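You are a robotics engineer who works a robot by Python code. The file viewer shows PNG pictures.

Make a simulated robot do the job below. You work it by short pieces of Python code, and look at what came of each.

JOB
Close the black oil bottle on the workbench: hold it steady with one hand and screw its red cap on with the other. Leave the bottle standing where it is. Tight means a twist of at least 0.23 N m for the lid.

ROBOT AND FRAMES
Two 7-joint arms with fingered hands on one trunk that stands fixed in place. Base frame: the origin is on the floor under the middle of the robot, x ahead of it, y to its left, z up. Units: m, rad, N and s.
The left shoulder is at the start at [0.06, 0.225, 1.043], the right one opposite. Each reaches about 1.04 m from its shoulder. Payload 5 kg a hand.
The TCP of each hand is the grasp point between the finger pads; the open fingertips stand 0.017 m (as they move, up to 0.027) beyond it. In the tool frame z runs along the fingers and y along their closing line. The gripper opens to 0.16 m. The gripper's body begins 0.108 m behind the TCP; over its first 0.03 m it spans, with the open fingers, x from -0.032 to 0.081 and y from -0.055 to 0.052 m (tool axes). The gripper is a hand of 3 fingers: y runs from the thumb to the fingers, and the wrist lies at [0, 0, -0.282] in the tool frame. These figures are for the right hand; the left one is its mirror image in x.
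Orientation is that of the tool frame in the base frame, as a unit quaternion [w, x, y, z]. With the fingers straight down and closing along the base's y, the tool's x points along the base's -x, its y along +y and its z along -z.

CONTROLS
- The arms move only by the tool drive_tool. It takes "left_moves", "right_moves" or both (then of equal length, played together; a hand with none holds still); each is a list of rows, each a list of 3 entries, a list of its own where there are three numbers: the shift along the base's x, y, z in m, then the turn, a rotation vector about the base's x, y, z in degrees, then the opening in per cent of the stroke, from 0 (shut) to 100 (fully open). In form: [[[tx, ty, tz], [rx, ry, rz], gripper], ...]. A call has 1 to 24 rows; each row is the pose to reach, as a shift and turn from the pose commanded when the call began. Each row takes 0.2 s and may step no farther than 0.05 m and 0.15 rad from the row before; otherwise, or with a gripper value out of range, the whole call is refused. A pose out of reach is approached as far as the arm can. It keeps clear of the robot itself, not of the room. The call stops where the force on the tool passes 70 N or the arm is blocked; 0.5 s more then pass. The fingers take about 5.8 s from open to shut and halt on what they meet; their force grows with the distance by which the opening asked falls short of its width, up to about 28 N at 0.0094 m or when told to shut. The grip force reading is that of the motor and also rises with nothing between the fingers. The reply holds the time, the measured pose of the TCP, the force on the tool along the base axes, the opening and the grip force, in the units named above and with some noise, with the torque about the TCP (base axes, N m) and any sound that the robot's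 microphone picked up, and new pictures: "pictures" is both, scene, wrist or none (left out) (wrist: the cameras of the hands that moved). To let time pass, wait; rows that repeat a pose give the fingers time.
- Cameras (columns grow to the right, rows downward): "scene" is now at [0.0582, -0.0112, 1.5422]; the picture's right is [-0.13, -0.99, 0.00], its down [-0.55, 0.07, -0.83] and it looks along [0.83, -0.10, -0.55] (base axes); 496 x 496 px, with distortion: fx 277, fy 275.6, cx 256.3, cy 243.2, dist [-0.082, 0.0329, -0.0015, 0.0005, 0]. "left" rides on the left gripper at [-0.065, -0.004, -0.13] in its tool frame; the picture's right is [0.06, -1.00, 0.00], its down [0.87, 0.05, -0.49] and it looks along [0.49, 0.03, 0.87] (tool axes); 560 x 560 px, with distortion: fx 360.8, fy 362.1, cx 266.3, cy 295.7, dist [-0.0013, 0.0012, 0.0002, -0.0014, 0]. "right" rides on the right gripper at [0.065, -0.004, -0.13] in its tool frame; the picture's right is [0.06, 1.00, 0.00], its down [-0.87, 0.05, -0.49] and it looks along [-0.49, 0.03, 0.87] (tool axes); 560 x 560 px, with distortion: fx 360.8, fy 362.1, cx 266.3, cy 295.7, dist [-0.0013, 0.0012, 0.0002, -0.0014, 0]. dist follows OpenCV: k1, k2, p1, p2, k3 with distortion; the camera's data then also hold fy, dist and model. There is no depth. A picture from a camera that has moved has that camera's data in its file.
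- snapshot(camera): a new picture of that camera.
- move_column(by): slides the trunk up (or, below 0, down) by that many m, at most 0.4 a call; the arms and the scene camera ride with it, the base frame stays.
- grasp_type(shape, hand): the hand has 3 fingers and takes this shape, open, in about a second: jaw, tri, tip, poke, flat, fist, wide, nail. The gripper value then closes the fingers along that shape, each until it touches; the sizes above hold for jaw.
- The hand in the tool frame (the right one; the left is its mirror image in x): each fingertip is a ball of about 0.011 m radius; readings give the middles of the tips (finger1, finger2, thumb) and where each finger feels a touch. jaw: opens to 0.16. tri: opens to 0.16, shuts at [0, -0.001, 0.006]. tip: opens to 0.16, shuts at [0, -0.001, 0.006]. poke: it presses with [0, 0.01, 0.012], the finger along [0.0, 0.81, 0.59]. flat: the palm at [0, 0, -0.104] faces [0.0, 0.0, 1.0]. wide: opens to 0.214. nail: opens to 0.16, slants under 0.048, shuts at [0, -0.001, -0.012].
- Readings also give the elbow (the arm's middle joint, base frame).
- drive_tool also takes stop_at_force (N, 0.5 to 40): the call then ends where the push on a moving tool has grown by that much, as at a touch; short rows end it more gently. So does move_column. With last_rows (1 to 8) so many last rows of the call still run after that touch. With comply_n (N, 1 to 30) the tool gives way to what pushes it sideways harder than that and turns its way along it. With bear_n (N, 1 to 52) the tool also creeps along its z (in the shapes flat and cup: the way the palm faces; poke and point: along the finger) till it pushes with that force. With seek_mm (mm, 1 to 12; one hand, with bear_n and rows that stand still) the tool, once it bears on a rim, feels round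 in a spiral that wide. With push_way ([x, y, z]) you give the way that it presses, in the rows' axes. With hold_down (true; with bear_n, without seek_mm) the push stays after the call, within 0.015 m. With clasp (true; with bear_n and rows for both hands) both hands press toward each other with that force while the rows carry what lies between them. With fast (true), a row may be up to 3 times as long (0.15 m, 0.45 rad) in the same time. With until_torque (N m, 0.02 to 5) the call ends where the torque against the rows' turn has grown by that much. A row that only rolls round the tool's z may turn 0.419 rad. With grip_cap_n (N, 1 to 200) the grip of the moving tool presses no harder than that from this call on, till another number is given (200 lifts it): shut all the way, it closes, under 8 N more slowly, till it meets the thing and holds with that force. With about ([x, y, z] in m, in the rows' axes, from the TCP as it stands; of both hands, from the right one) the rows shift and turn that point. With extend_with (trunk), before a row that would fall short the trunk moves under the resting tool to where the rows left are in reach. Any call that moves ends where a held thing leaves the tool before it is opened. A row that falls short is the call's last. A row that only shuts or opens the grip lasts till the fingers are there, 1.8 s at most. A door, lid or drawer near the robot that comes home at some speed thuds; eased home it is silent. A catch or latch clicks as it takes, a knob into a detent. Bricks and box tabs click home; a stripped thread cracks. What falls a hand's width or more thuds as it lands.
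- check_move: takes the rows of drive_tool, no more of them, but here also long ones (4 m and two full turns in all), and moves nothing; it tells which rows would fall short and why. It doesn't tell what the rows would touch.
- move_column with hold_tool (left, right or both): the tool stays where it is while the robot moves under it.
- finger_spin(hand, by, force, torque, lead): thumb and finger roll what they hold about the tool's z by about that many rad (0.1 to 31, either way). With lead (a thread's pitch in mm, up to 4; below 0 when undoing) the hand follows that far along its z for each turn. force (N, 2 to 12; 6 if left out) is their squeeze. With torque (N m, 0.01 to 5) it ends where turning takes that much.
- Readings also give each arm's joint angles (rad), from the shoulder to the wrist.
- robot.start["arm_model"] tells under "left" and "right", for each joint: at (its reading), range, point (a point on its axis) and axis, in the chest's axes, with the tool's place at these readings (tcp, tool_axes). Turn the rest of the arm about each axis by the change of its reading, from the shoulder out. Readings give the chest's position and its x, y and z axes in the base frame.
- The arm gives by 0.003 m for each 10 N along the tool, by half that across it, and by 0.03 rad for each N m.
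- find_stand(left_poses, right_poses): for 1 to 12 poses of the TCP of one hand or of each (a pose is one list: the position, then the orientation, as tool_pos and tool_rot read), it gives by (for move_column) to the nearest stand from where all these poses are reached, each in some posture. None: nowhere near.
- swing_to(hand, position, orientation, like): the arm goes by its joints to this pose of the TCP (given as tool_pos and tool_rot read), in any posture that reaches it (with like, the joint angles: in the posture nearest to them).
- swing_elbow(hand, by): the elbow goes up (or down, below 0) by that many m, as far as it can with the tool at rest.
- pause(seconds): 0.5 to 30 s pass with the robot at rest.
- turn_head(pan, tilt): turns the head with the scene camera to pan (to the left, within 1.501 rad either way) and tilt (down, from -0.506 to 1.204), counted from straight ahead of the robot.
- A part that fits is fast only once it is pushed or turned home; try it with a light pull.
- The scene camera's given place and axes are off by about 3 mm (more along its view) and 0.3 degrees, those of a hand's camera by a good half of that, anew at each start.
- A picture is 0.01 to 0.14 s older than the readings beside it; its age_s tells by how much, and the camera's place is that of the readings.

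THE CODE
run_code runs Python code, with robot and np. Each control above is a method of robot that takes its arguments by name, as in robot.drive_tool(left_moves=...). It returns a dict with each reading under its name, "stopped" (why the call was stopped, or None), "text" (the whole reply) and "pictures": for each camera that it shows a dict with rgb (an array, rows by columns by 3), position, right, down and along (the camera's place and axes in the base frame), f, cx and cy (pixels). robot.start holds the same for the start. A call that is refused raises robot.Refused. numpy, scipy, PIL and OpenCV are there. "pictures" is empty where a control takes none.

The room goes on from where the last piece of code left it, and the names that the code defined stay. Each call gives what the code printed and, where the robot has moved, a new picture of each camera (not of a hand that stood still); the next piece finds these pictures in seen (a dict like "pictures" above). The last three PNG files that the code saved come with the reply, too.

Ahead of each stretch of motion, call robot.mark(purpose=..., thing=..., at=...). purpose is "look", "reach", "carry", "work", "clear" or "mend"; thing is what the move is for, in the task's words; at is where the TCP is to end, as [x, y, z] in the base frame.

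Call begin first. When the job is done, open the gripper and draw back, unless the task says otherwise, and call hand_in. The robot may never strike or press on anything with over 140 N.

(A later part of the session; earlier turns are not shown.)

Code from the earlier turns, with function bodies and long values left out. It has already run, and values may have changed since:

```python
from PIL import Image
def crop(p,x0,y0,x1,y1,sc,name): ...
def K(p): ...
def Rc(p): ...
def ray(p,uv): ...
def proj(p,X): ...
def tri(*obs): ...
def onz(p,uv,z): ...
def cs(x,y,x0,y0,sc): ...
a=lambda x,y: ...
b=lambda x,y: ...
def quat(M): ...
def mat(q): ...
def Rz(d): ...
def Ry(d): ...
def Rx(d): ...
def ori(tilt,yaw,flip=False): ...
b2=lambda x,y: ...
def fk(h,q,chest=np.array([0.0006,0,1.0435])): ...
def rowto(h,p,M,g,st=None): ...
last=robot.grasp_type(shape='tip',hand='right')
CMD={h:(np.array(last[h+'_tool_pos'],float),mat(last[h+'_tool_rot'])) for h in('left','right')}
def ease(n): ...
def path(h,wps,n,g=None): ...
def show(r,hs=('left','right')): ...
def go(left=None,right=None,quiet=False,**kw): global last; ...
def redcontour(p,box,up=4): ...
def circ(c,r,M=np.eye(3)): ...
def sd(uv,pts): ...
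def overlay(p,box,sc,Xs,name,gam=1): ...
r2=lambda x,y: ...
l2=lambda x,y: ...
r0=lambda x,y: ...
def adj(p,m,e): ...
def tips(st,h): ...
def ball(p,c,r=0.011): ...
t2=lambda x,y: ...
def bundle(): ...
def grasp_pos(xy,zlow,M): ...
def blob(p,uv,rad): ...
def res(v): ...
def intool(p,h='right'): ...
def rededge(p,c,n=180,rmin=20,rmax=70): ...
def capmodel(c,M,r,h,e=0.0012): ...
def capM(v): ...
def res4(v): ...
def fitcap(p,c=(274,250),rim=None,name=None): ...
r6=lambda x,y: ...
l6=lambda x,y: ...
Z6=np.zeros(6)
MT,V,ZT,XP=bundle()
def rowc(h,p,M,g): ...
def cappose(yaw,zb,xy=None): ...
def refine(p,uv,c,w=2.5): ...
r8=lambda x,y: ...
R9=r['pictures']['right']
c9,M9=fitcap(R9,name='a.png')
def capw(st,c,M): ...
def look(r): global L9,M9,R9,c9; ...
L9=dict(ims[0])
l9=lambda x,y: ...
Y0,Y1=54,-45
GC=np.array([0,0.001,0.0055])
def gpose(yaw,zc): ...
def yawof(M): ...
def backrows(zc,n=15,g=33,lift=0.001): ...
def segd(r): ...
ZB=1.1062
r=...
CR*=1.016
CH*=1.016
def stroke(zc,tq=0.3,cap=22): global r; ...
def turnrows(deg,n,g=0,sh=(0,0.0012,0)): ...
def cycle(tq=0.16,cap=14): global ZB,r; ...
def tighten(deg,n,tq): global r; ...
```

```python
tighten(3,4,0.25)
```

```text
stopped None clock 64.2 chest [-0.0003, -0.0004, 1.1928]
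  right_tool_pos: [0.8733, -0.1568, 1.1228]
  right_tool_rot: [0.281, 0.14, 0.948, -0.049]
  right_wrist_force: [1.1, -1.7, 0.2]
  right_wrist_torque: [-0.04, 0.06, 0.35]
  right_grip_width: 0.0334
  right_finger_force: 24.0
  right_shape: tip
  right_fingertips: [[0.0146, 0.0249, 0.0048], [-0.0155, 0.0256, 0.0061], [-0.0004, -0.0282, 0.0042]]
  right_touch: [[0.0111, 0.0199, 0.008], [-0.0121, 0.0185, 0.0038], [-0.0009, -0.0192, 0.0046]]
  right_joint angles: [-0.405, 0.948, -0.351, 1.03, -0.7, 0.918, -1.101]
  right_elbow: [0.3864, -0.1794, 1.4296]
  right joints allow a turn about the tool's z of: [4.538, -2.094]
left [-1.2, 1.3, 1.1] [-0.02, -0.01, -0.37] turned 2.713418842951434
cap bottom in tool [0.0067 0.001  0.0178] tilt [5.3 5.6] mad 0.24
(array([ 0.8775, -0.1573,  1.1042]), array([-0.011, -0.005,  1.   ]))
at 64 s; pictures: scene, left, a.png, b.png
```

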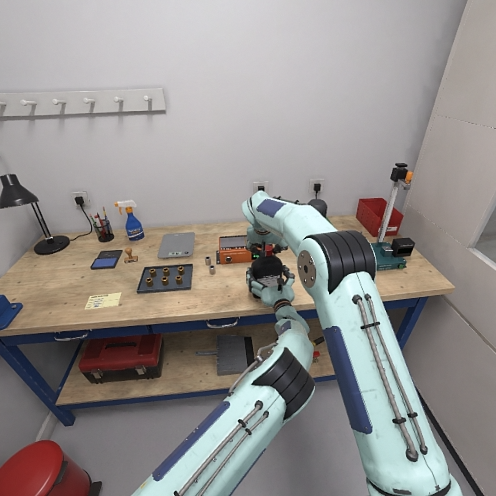

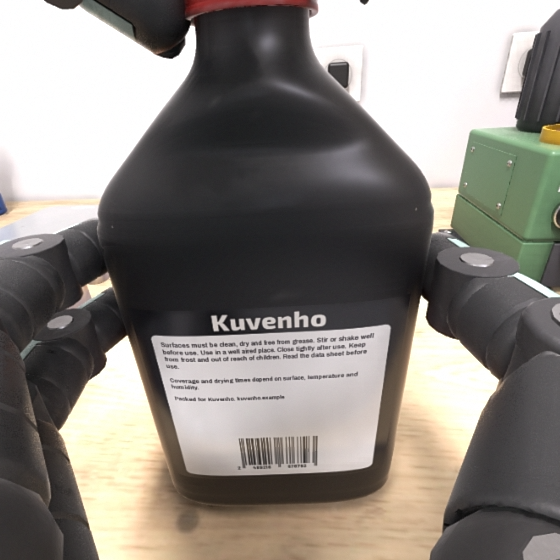

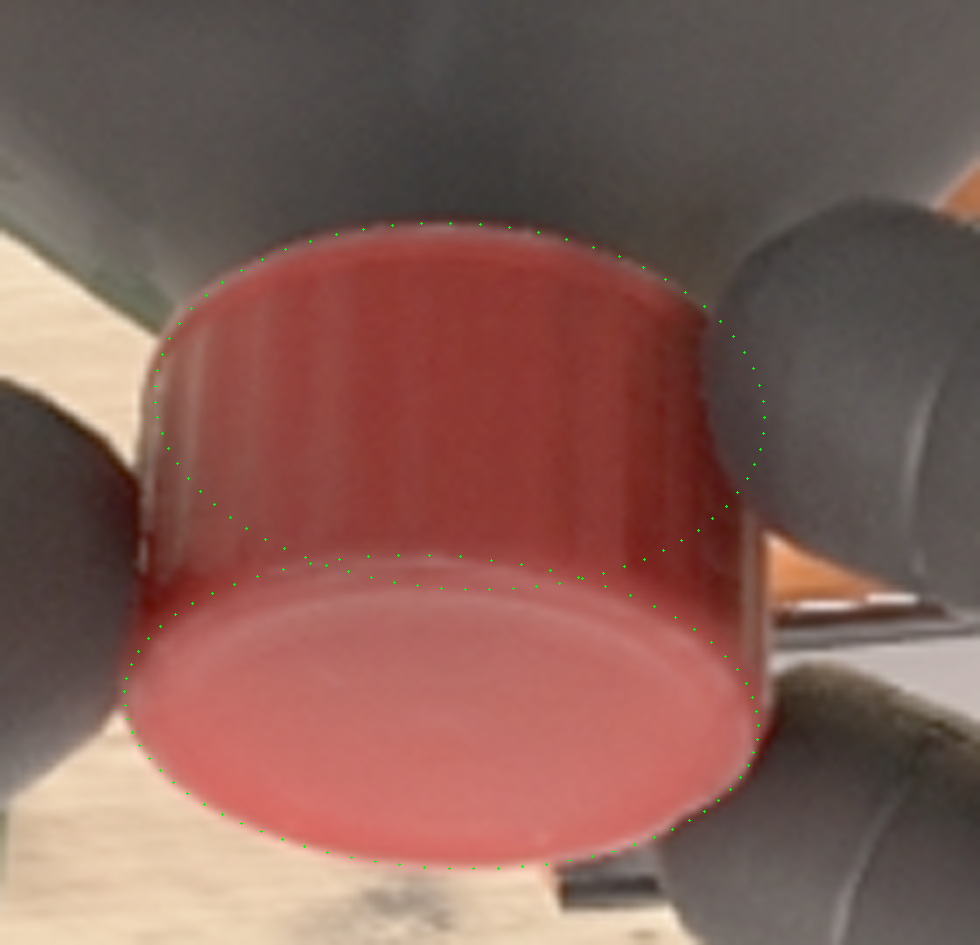

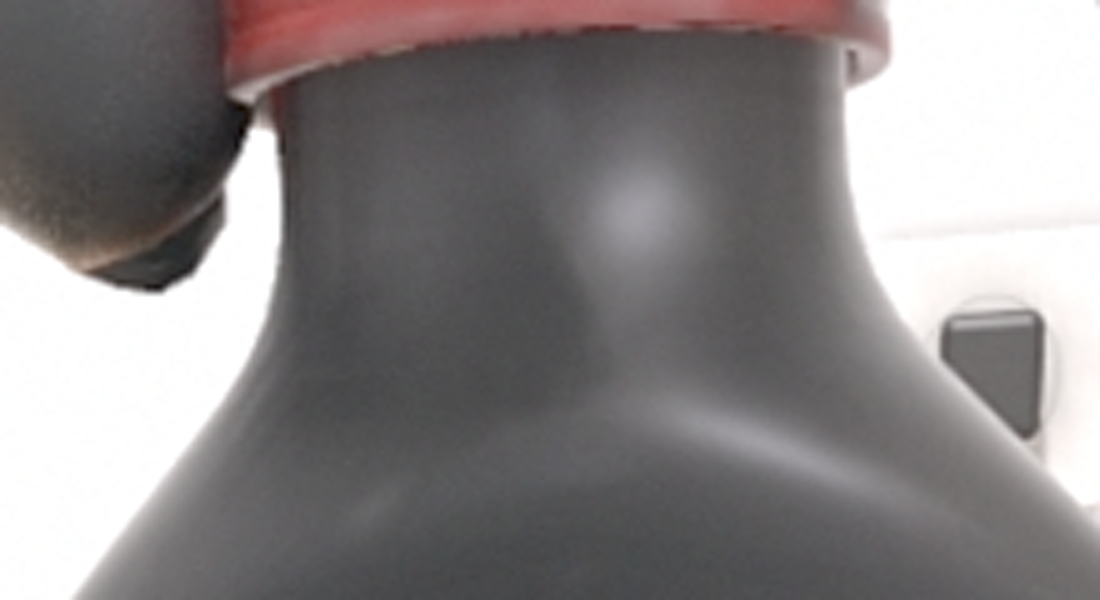

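```python
pr,Mr=CMD['right'];pl,Ml=CMD['left']
endR=[0.79,-0.26,1.22];endL=pl-Ml[:,2]*0.125
robot.mark(purpose="clear",thing="red cap",at=endR)
r=go(None,[[[0,0,0],[0,0,0],40]],quiet=True);print(r['stopped'],r['right_grip_width'],r.get('right_touch'),r['left_wrist_torque'])
if not r['stopped'] and r['right_grip_width']>0.05:
    rr=path('right',[(pr+[-0.015,0,0.04],Mr),(endR,ori(33,8))],10,70)
    r=go(None,rr,quiet=True);print(r['stopped'],r['right_tool_pos'],segd(r))
    robot.mark(purpose="clear",thing="black oil bottle",at=endL.tolist())
    r=go([[[0,0,0],[0,0,0],92]],None,quiet=True);print(r['stopped'],r['left_grip_width'],r.get('left_touch'))
    ll=path('left',[(endL,Ml)],8,100)
    c=robot.check_move(left_moves=ll);print(c['text'])
    if r['left_grip_width']>0.135 and 'every row is in reach' in c['text']:
        r=go(ll,None,pictures='wrist');print(segd(r))
        RF=robot.snapshot(camera='right')['pictures']['right'];LF=r['pictures']['left']
        Image.fromarray(RF['rgb'][::-1,::-1]).resize((1120,1120),Image.BICUBIC).save('a.png')
        overlay(adj(LF,MT['l'],Z6),(140,0,390,380),3,[[XP[k] for k in('ltl','ltr','lbl','lbr')]],'b.png',0.8)
```

```text
None 0.0637 None [0.0, -0.01, -0.1]
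None [0.7916, -0.2581, 1.2214] 0.259
None 0.1462 None
every row is in reach
left fingertips at the last pose, as now bent (base frame): [[0.741, -0.089, 1.036], [0.741, -0.089, 1.006], [0.76, -0.258, 1.022]]
stopped None clock 72.2 chest [-0.0001, -0.0004, 1.1928]
  left_tool_pos: [0.7442, -0.1724, 1.0206]
  left_tool_rot: [0.703, -0.043, 0.708, 0.04]
  left_wrist_force: [-0.7, 0.9, 0.8]
  left_wrist_torque: [-0.02, 0.01, 0.0]
  left_grip_width: 0.1582
  left_finger_force: 0.0
  left_shape: jaw
  left_fingertips: [[-0.0155, 0.0914, 0.0058], [0.0146, 0.0907, 0.0059], [-0.0002, -0.0921, 0.0039]]
  left_joint angles: [-1.223, 1.623, -0.747, 1.463, 1.628, -1.014, 1.614]
  left_elbow: [0.2213, -0.1372, 1.2739]
  left joints allow a turn about the tool's z of: [4.538, -1.396]
0.147
at 72 s; pictures: scene, right, left, a.png, b.png
```

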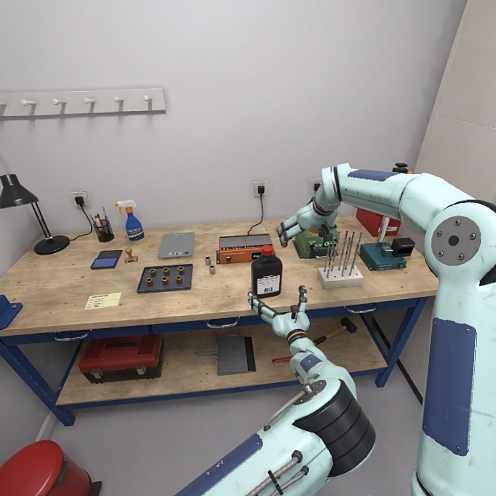

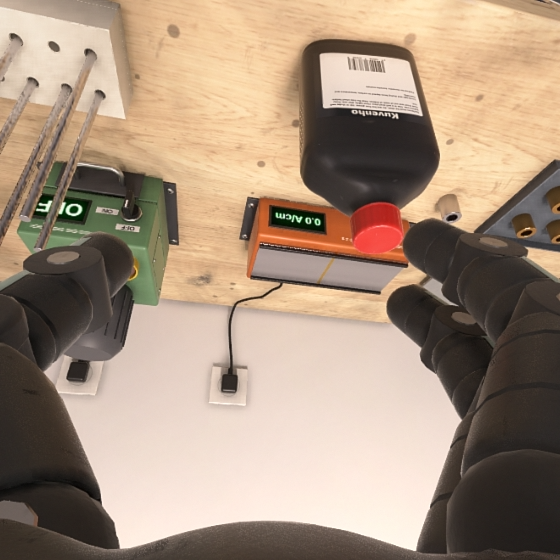

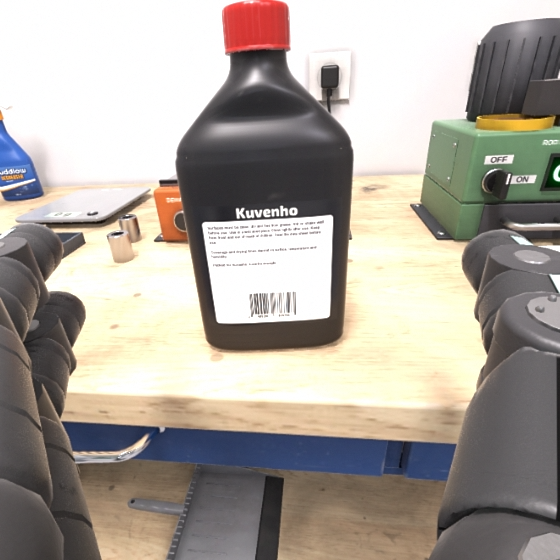

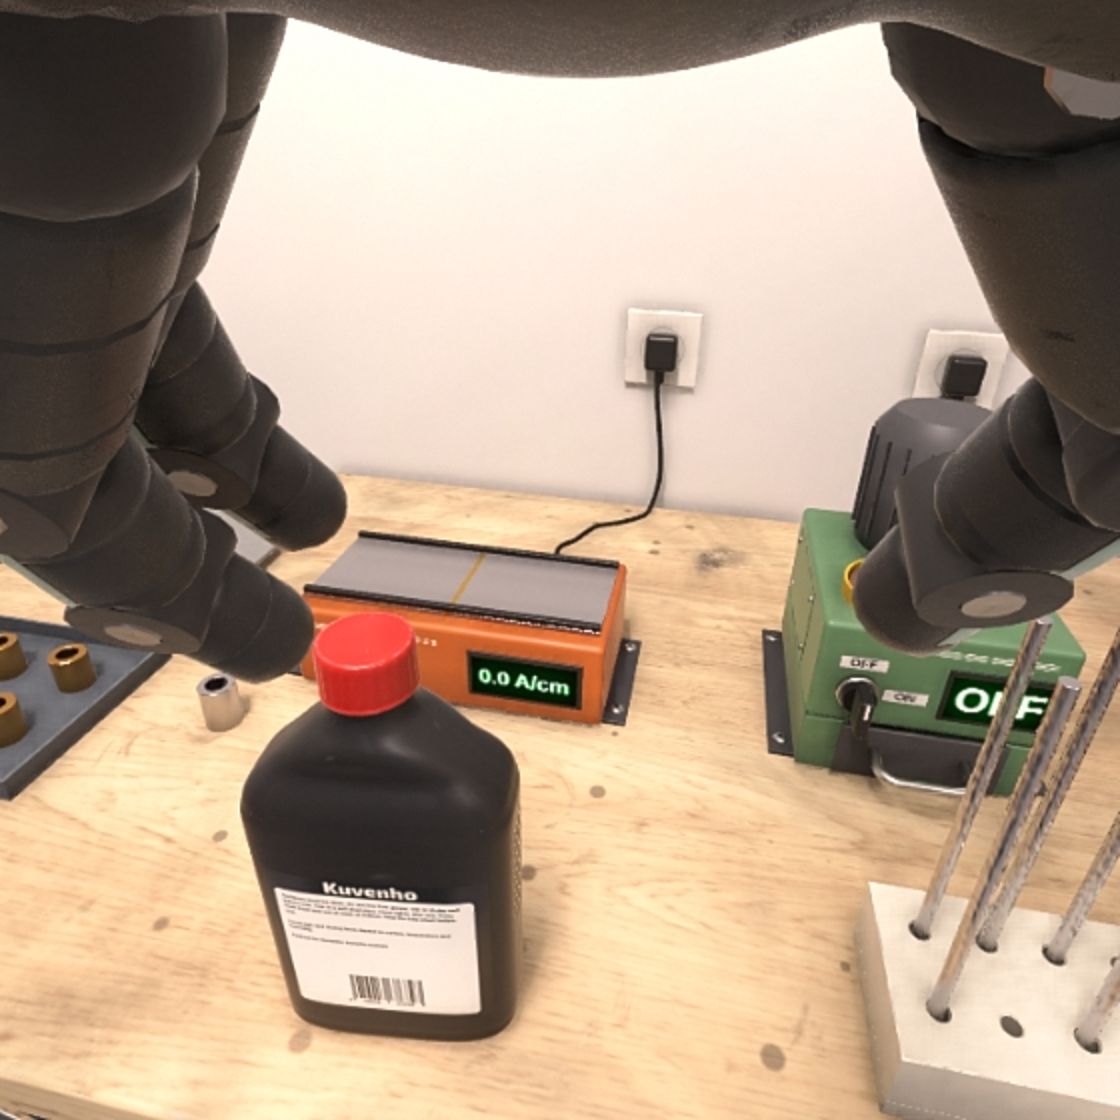

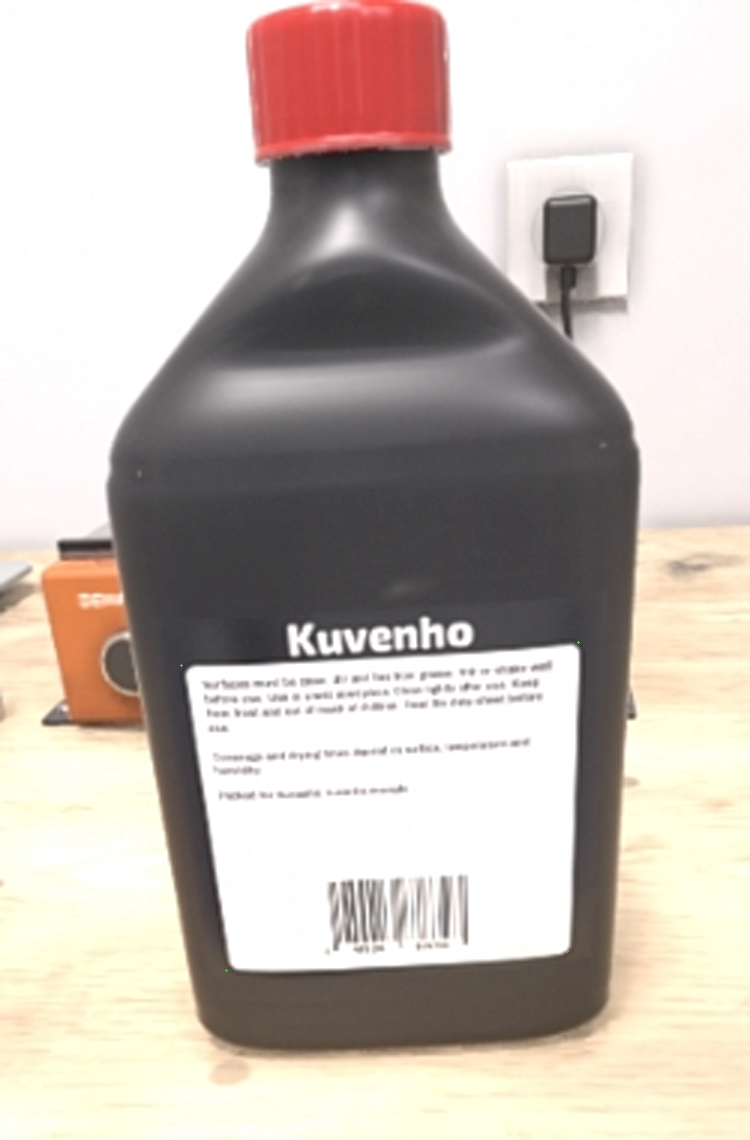

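Request:
hand_in()

```text
Handed in.
```

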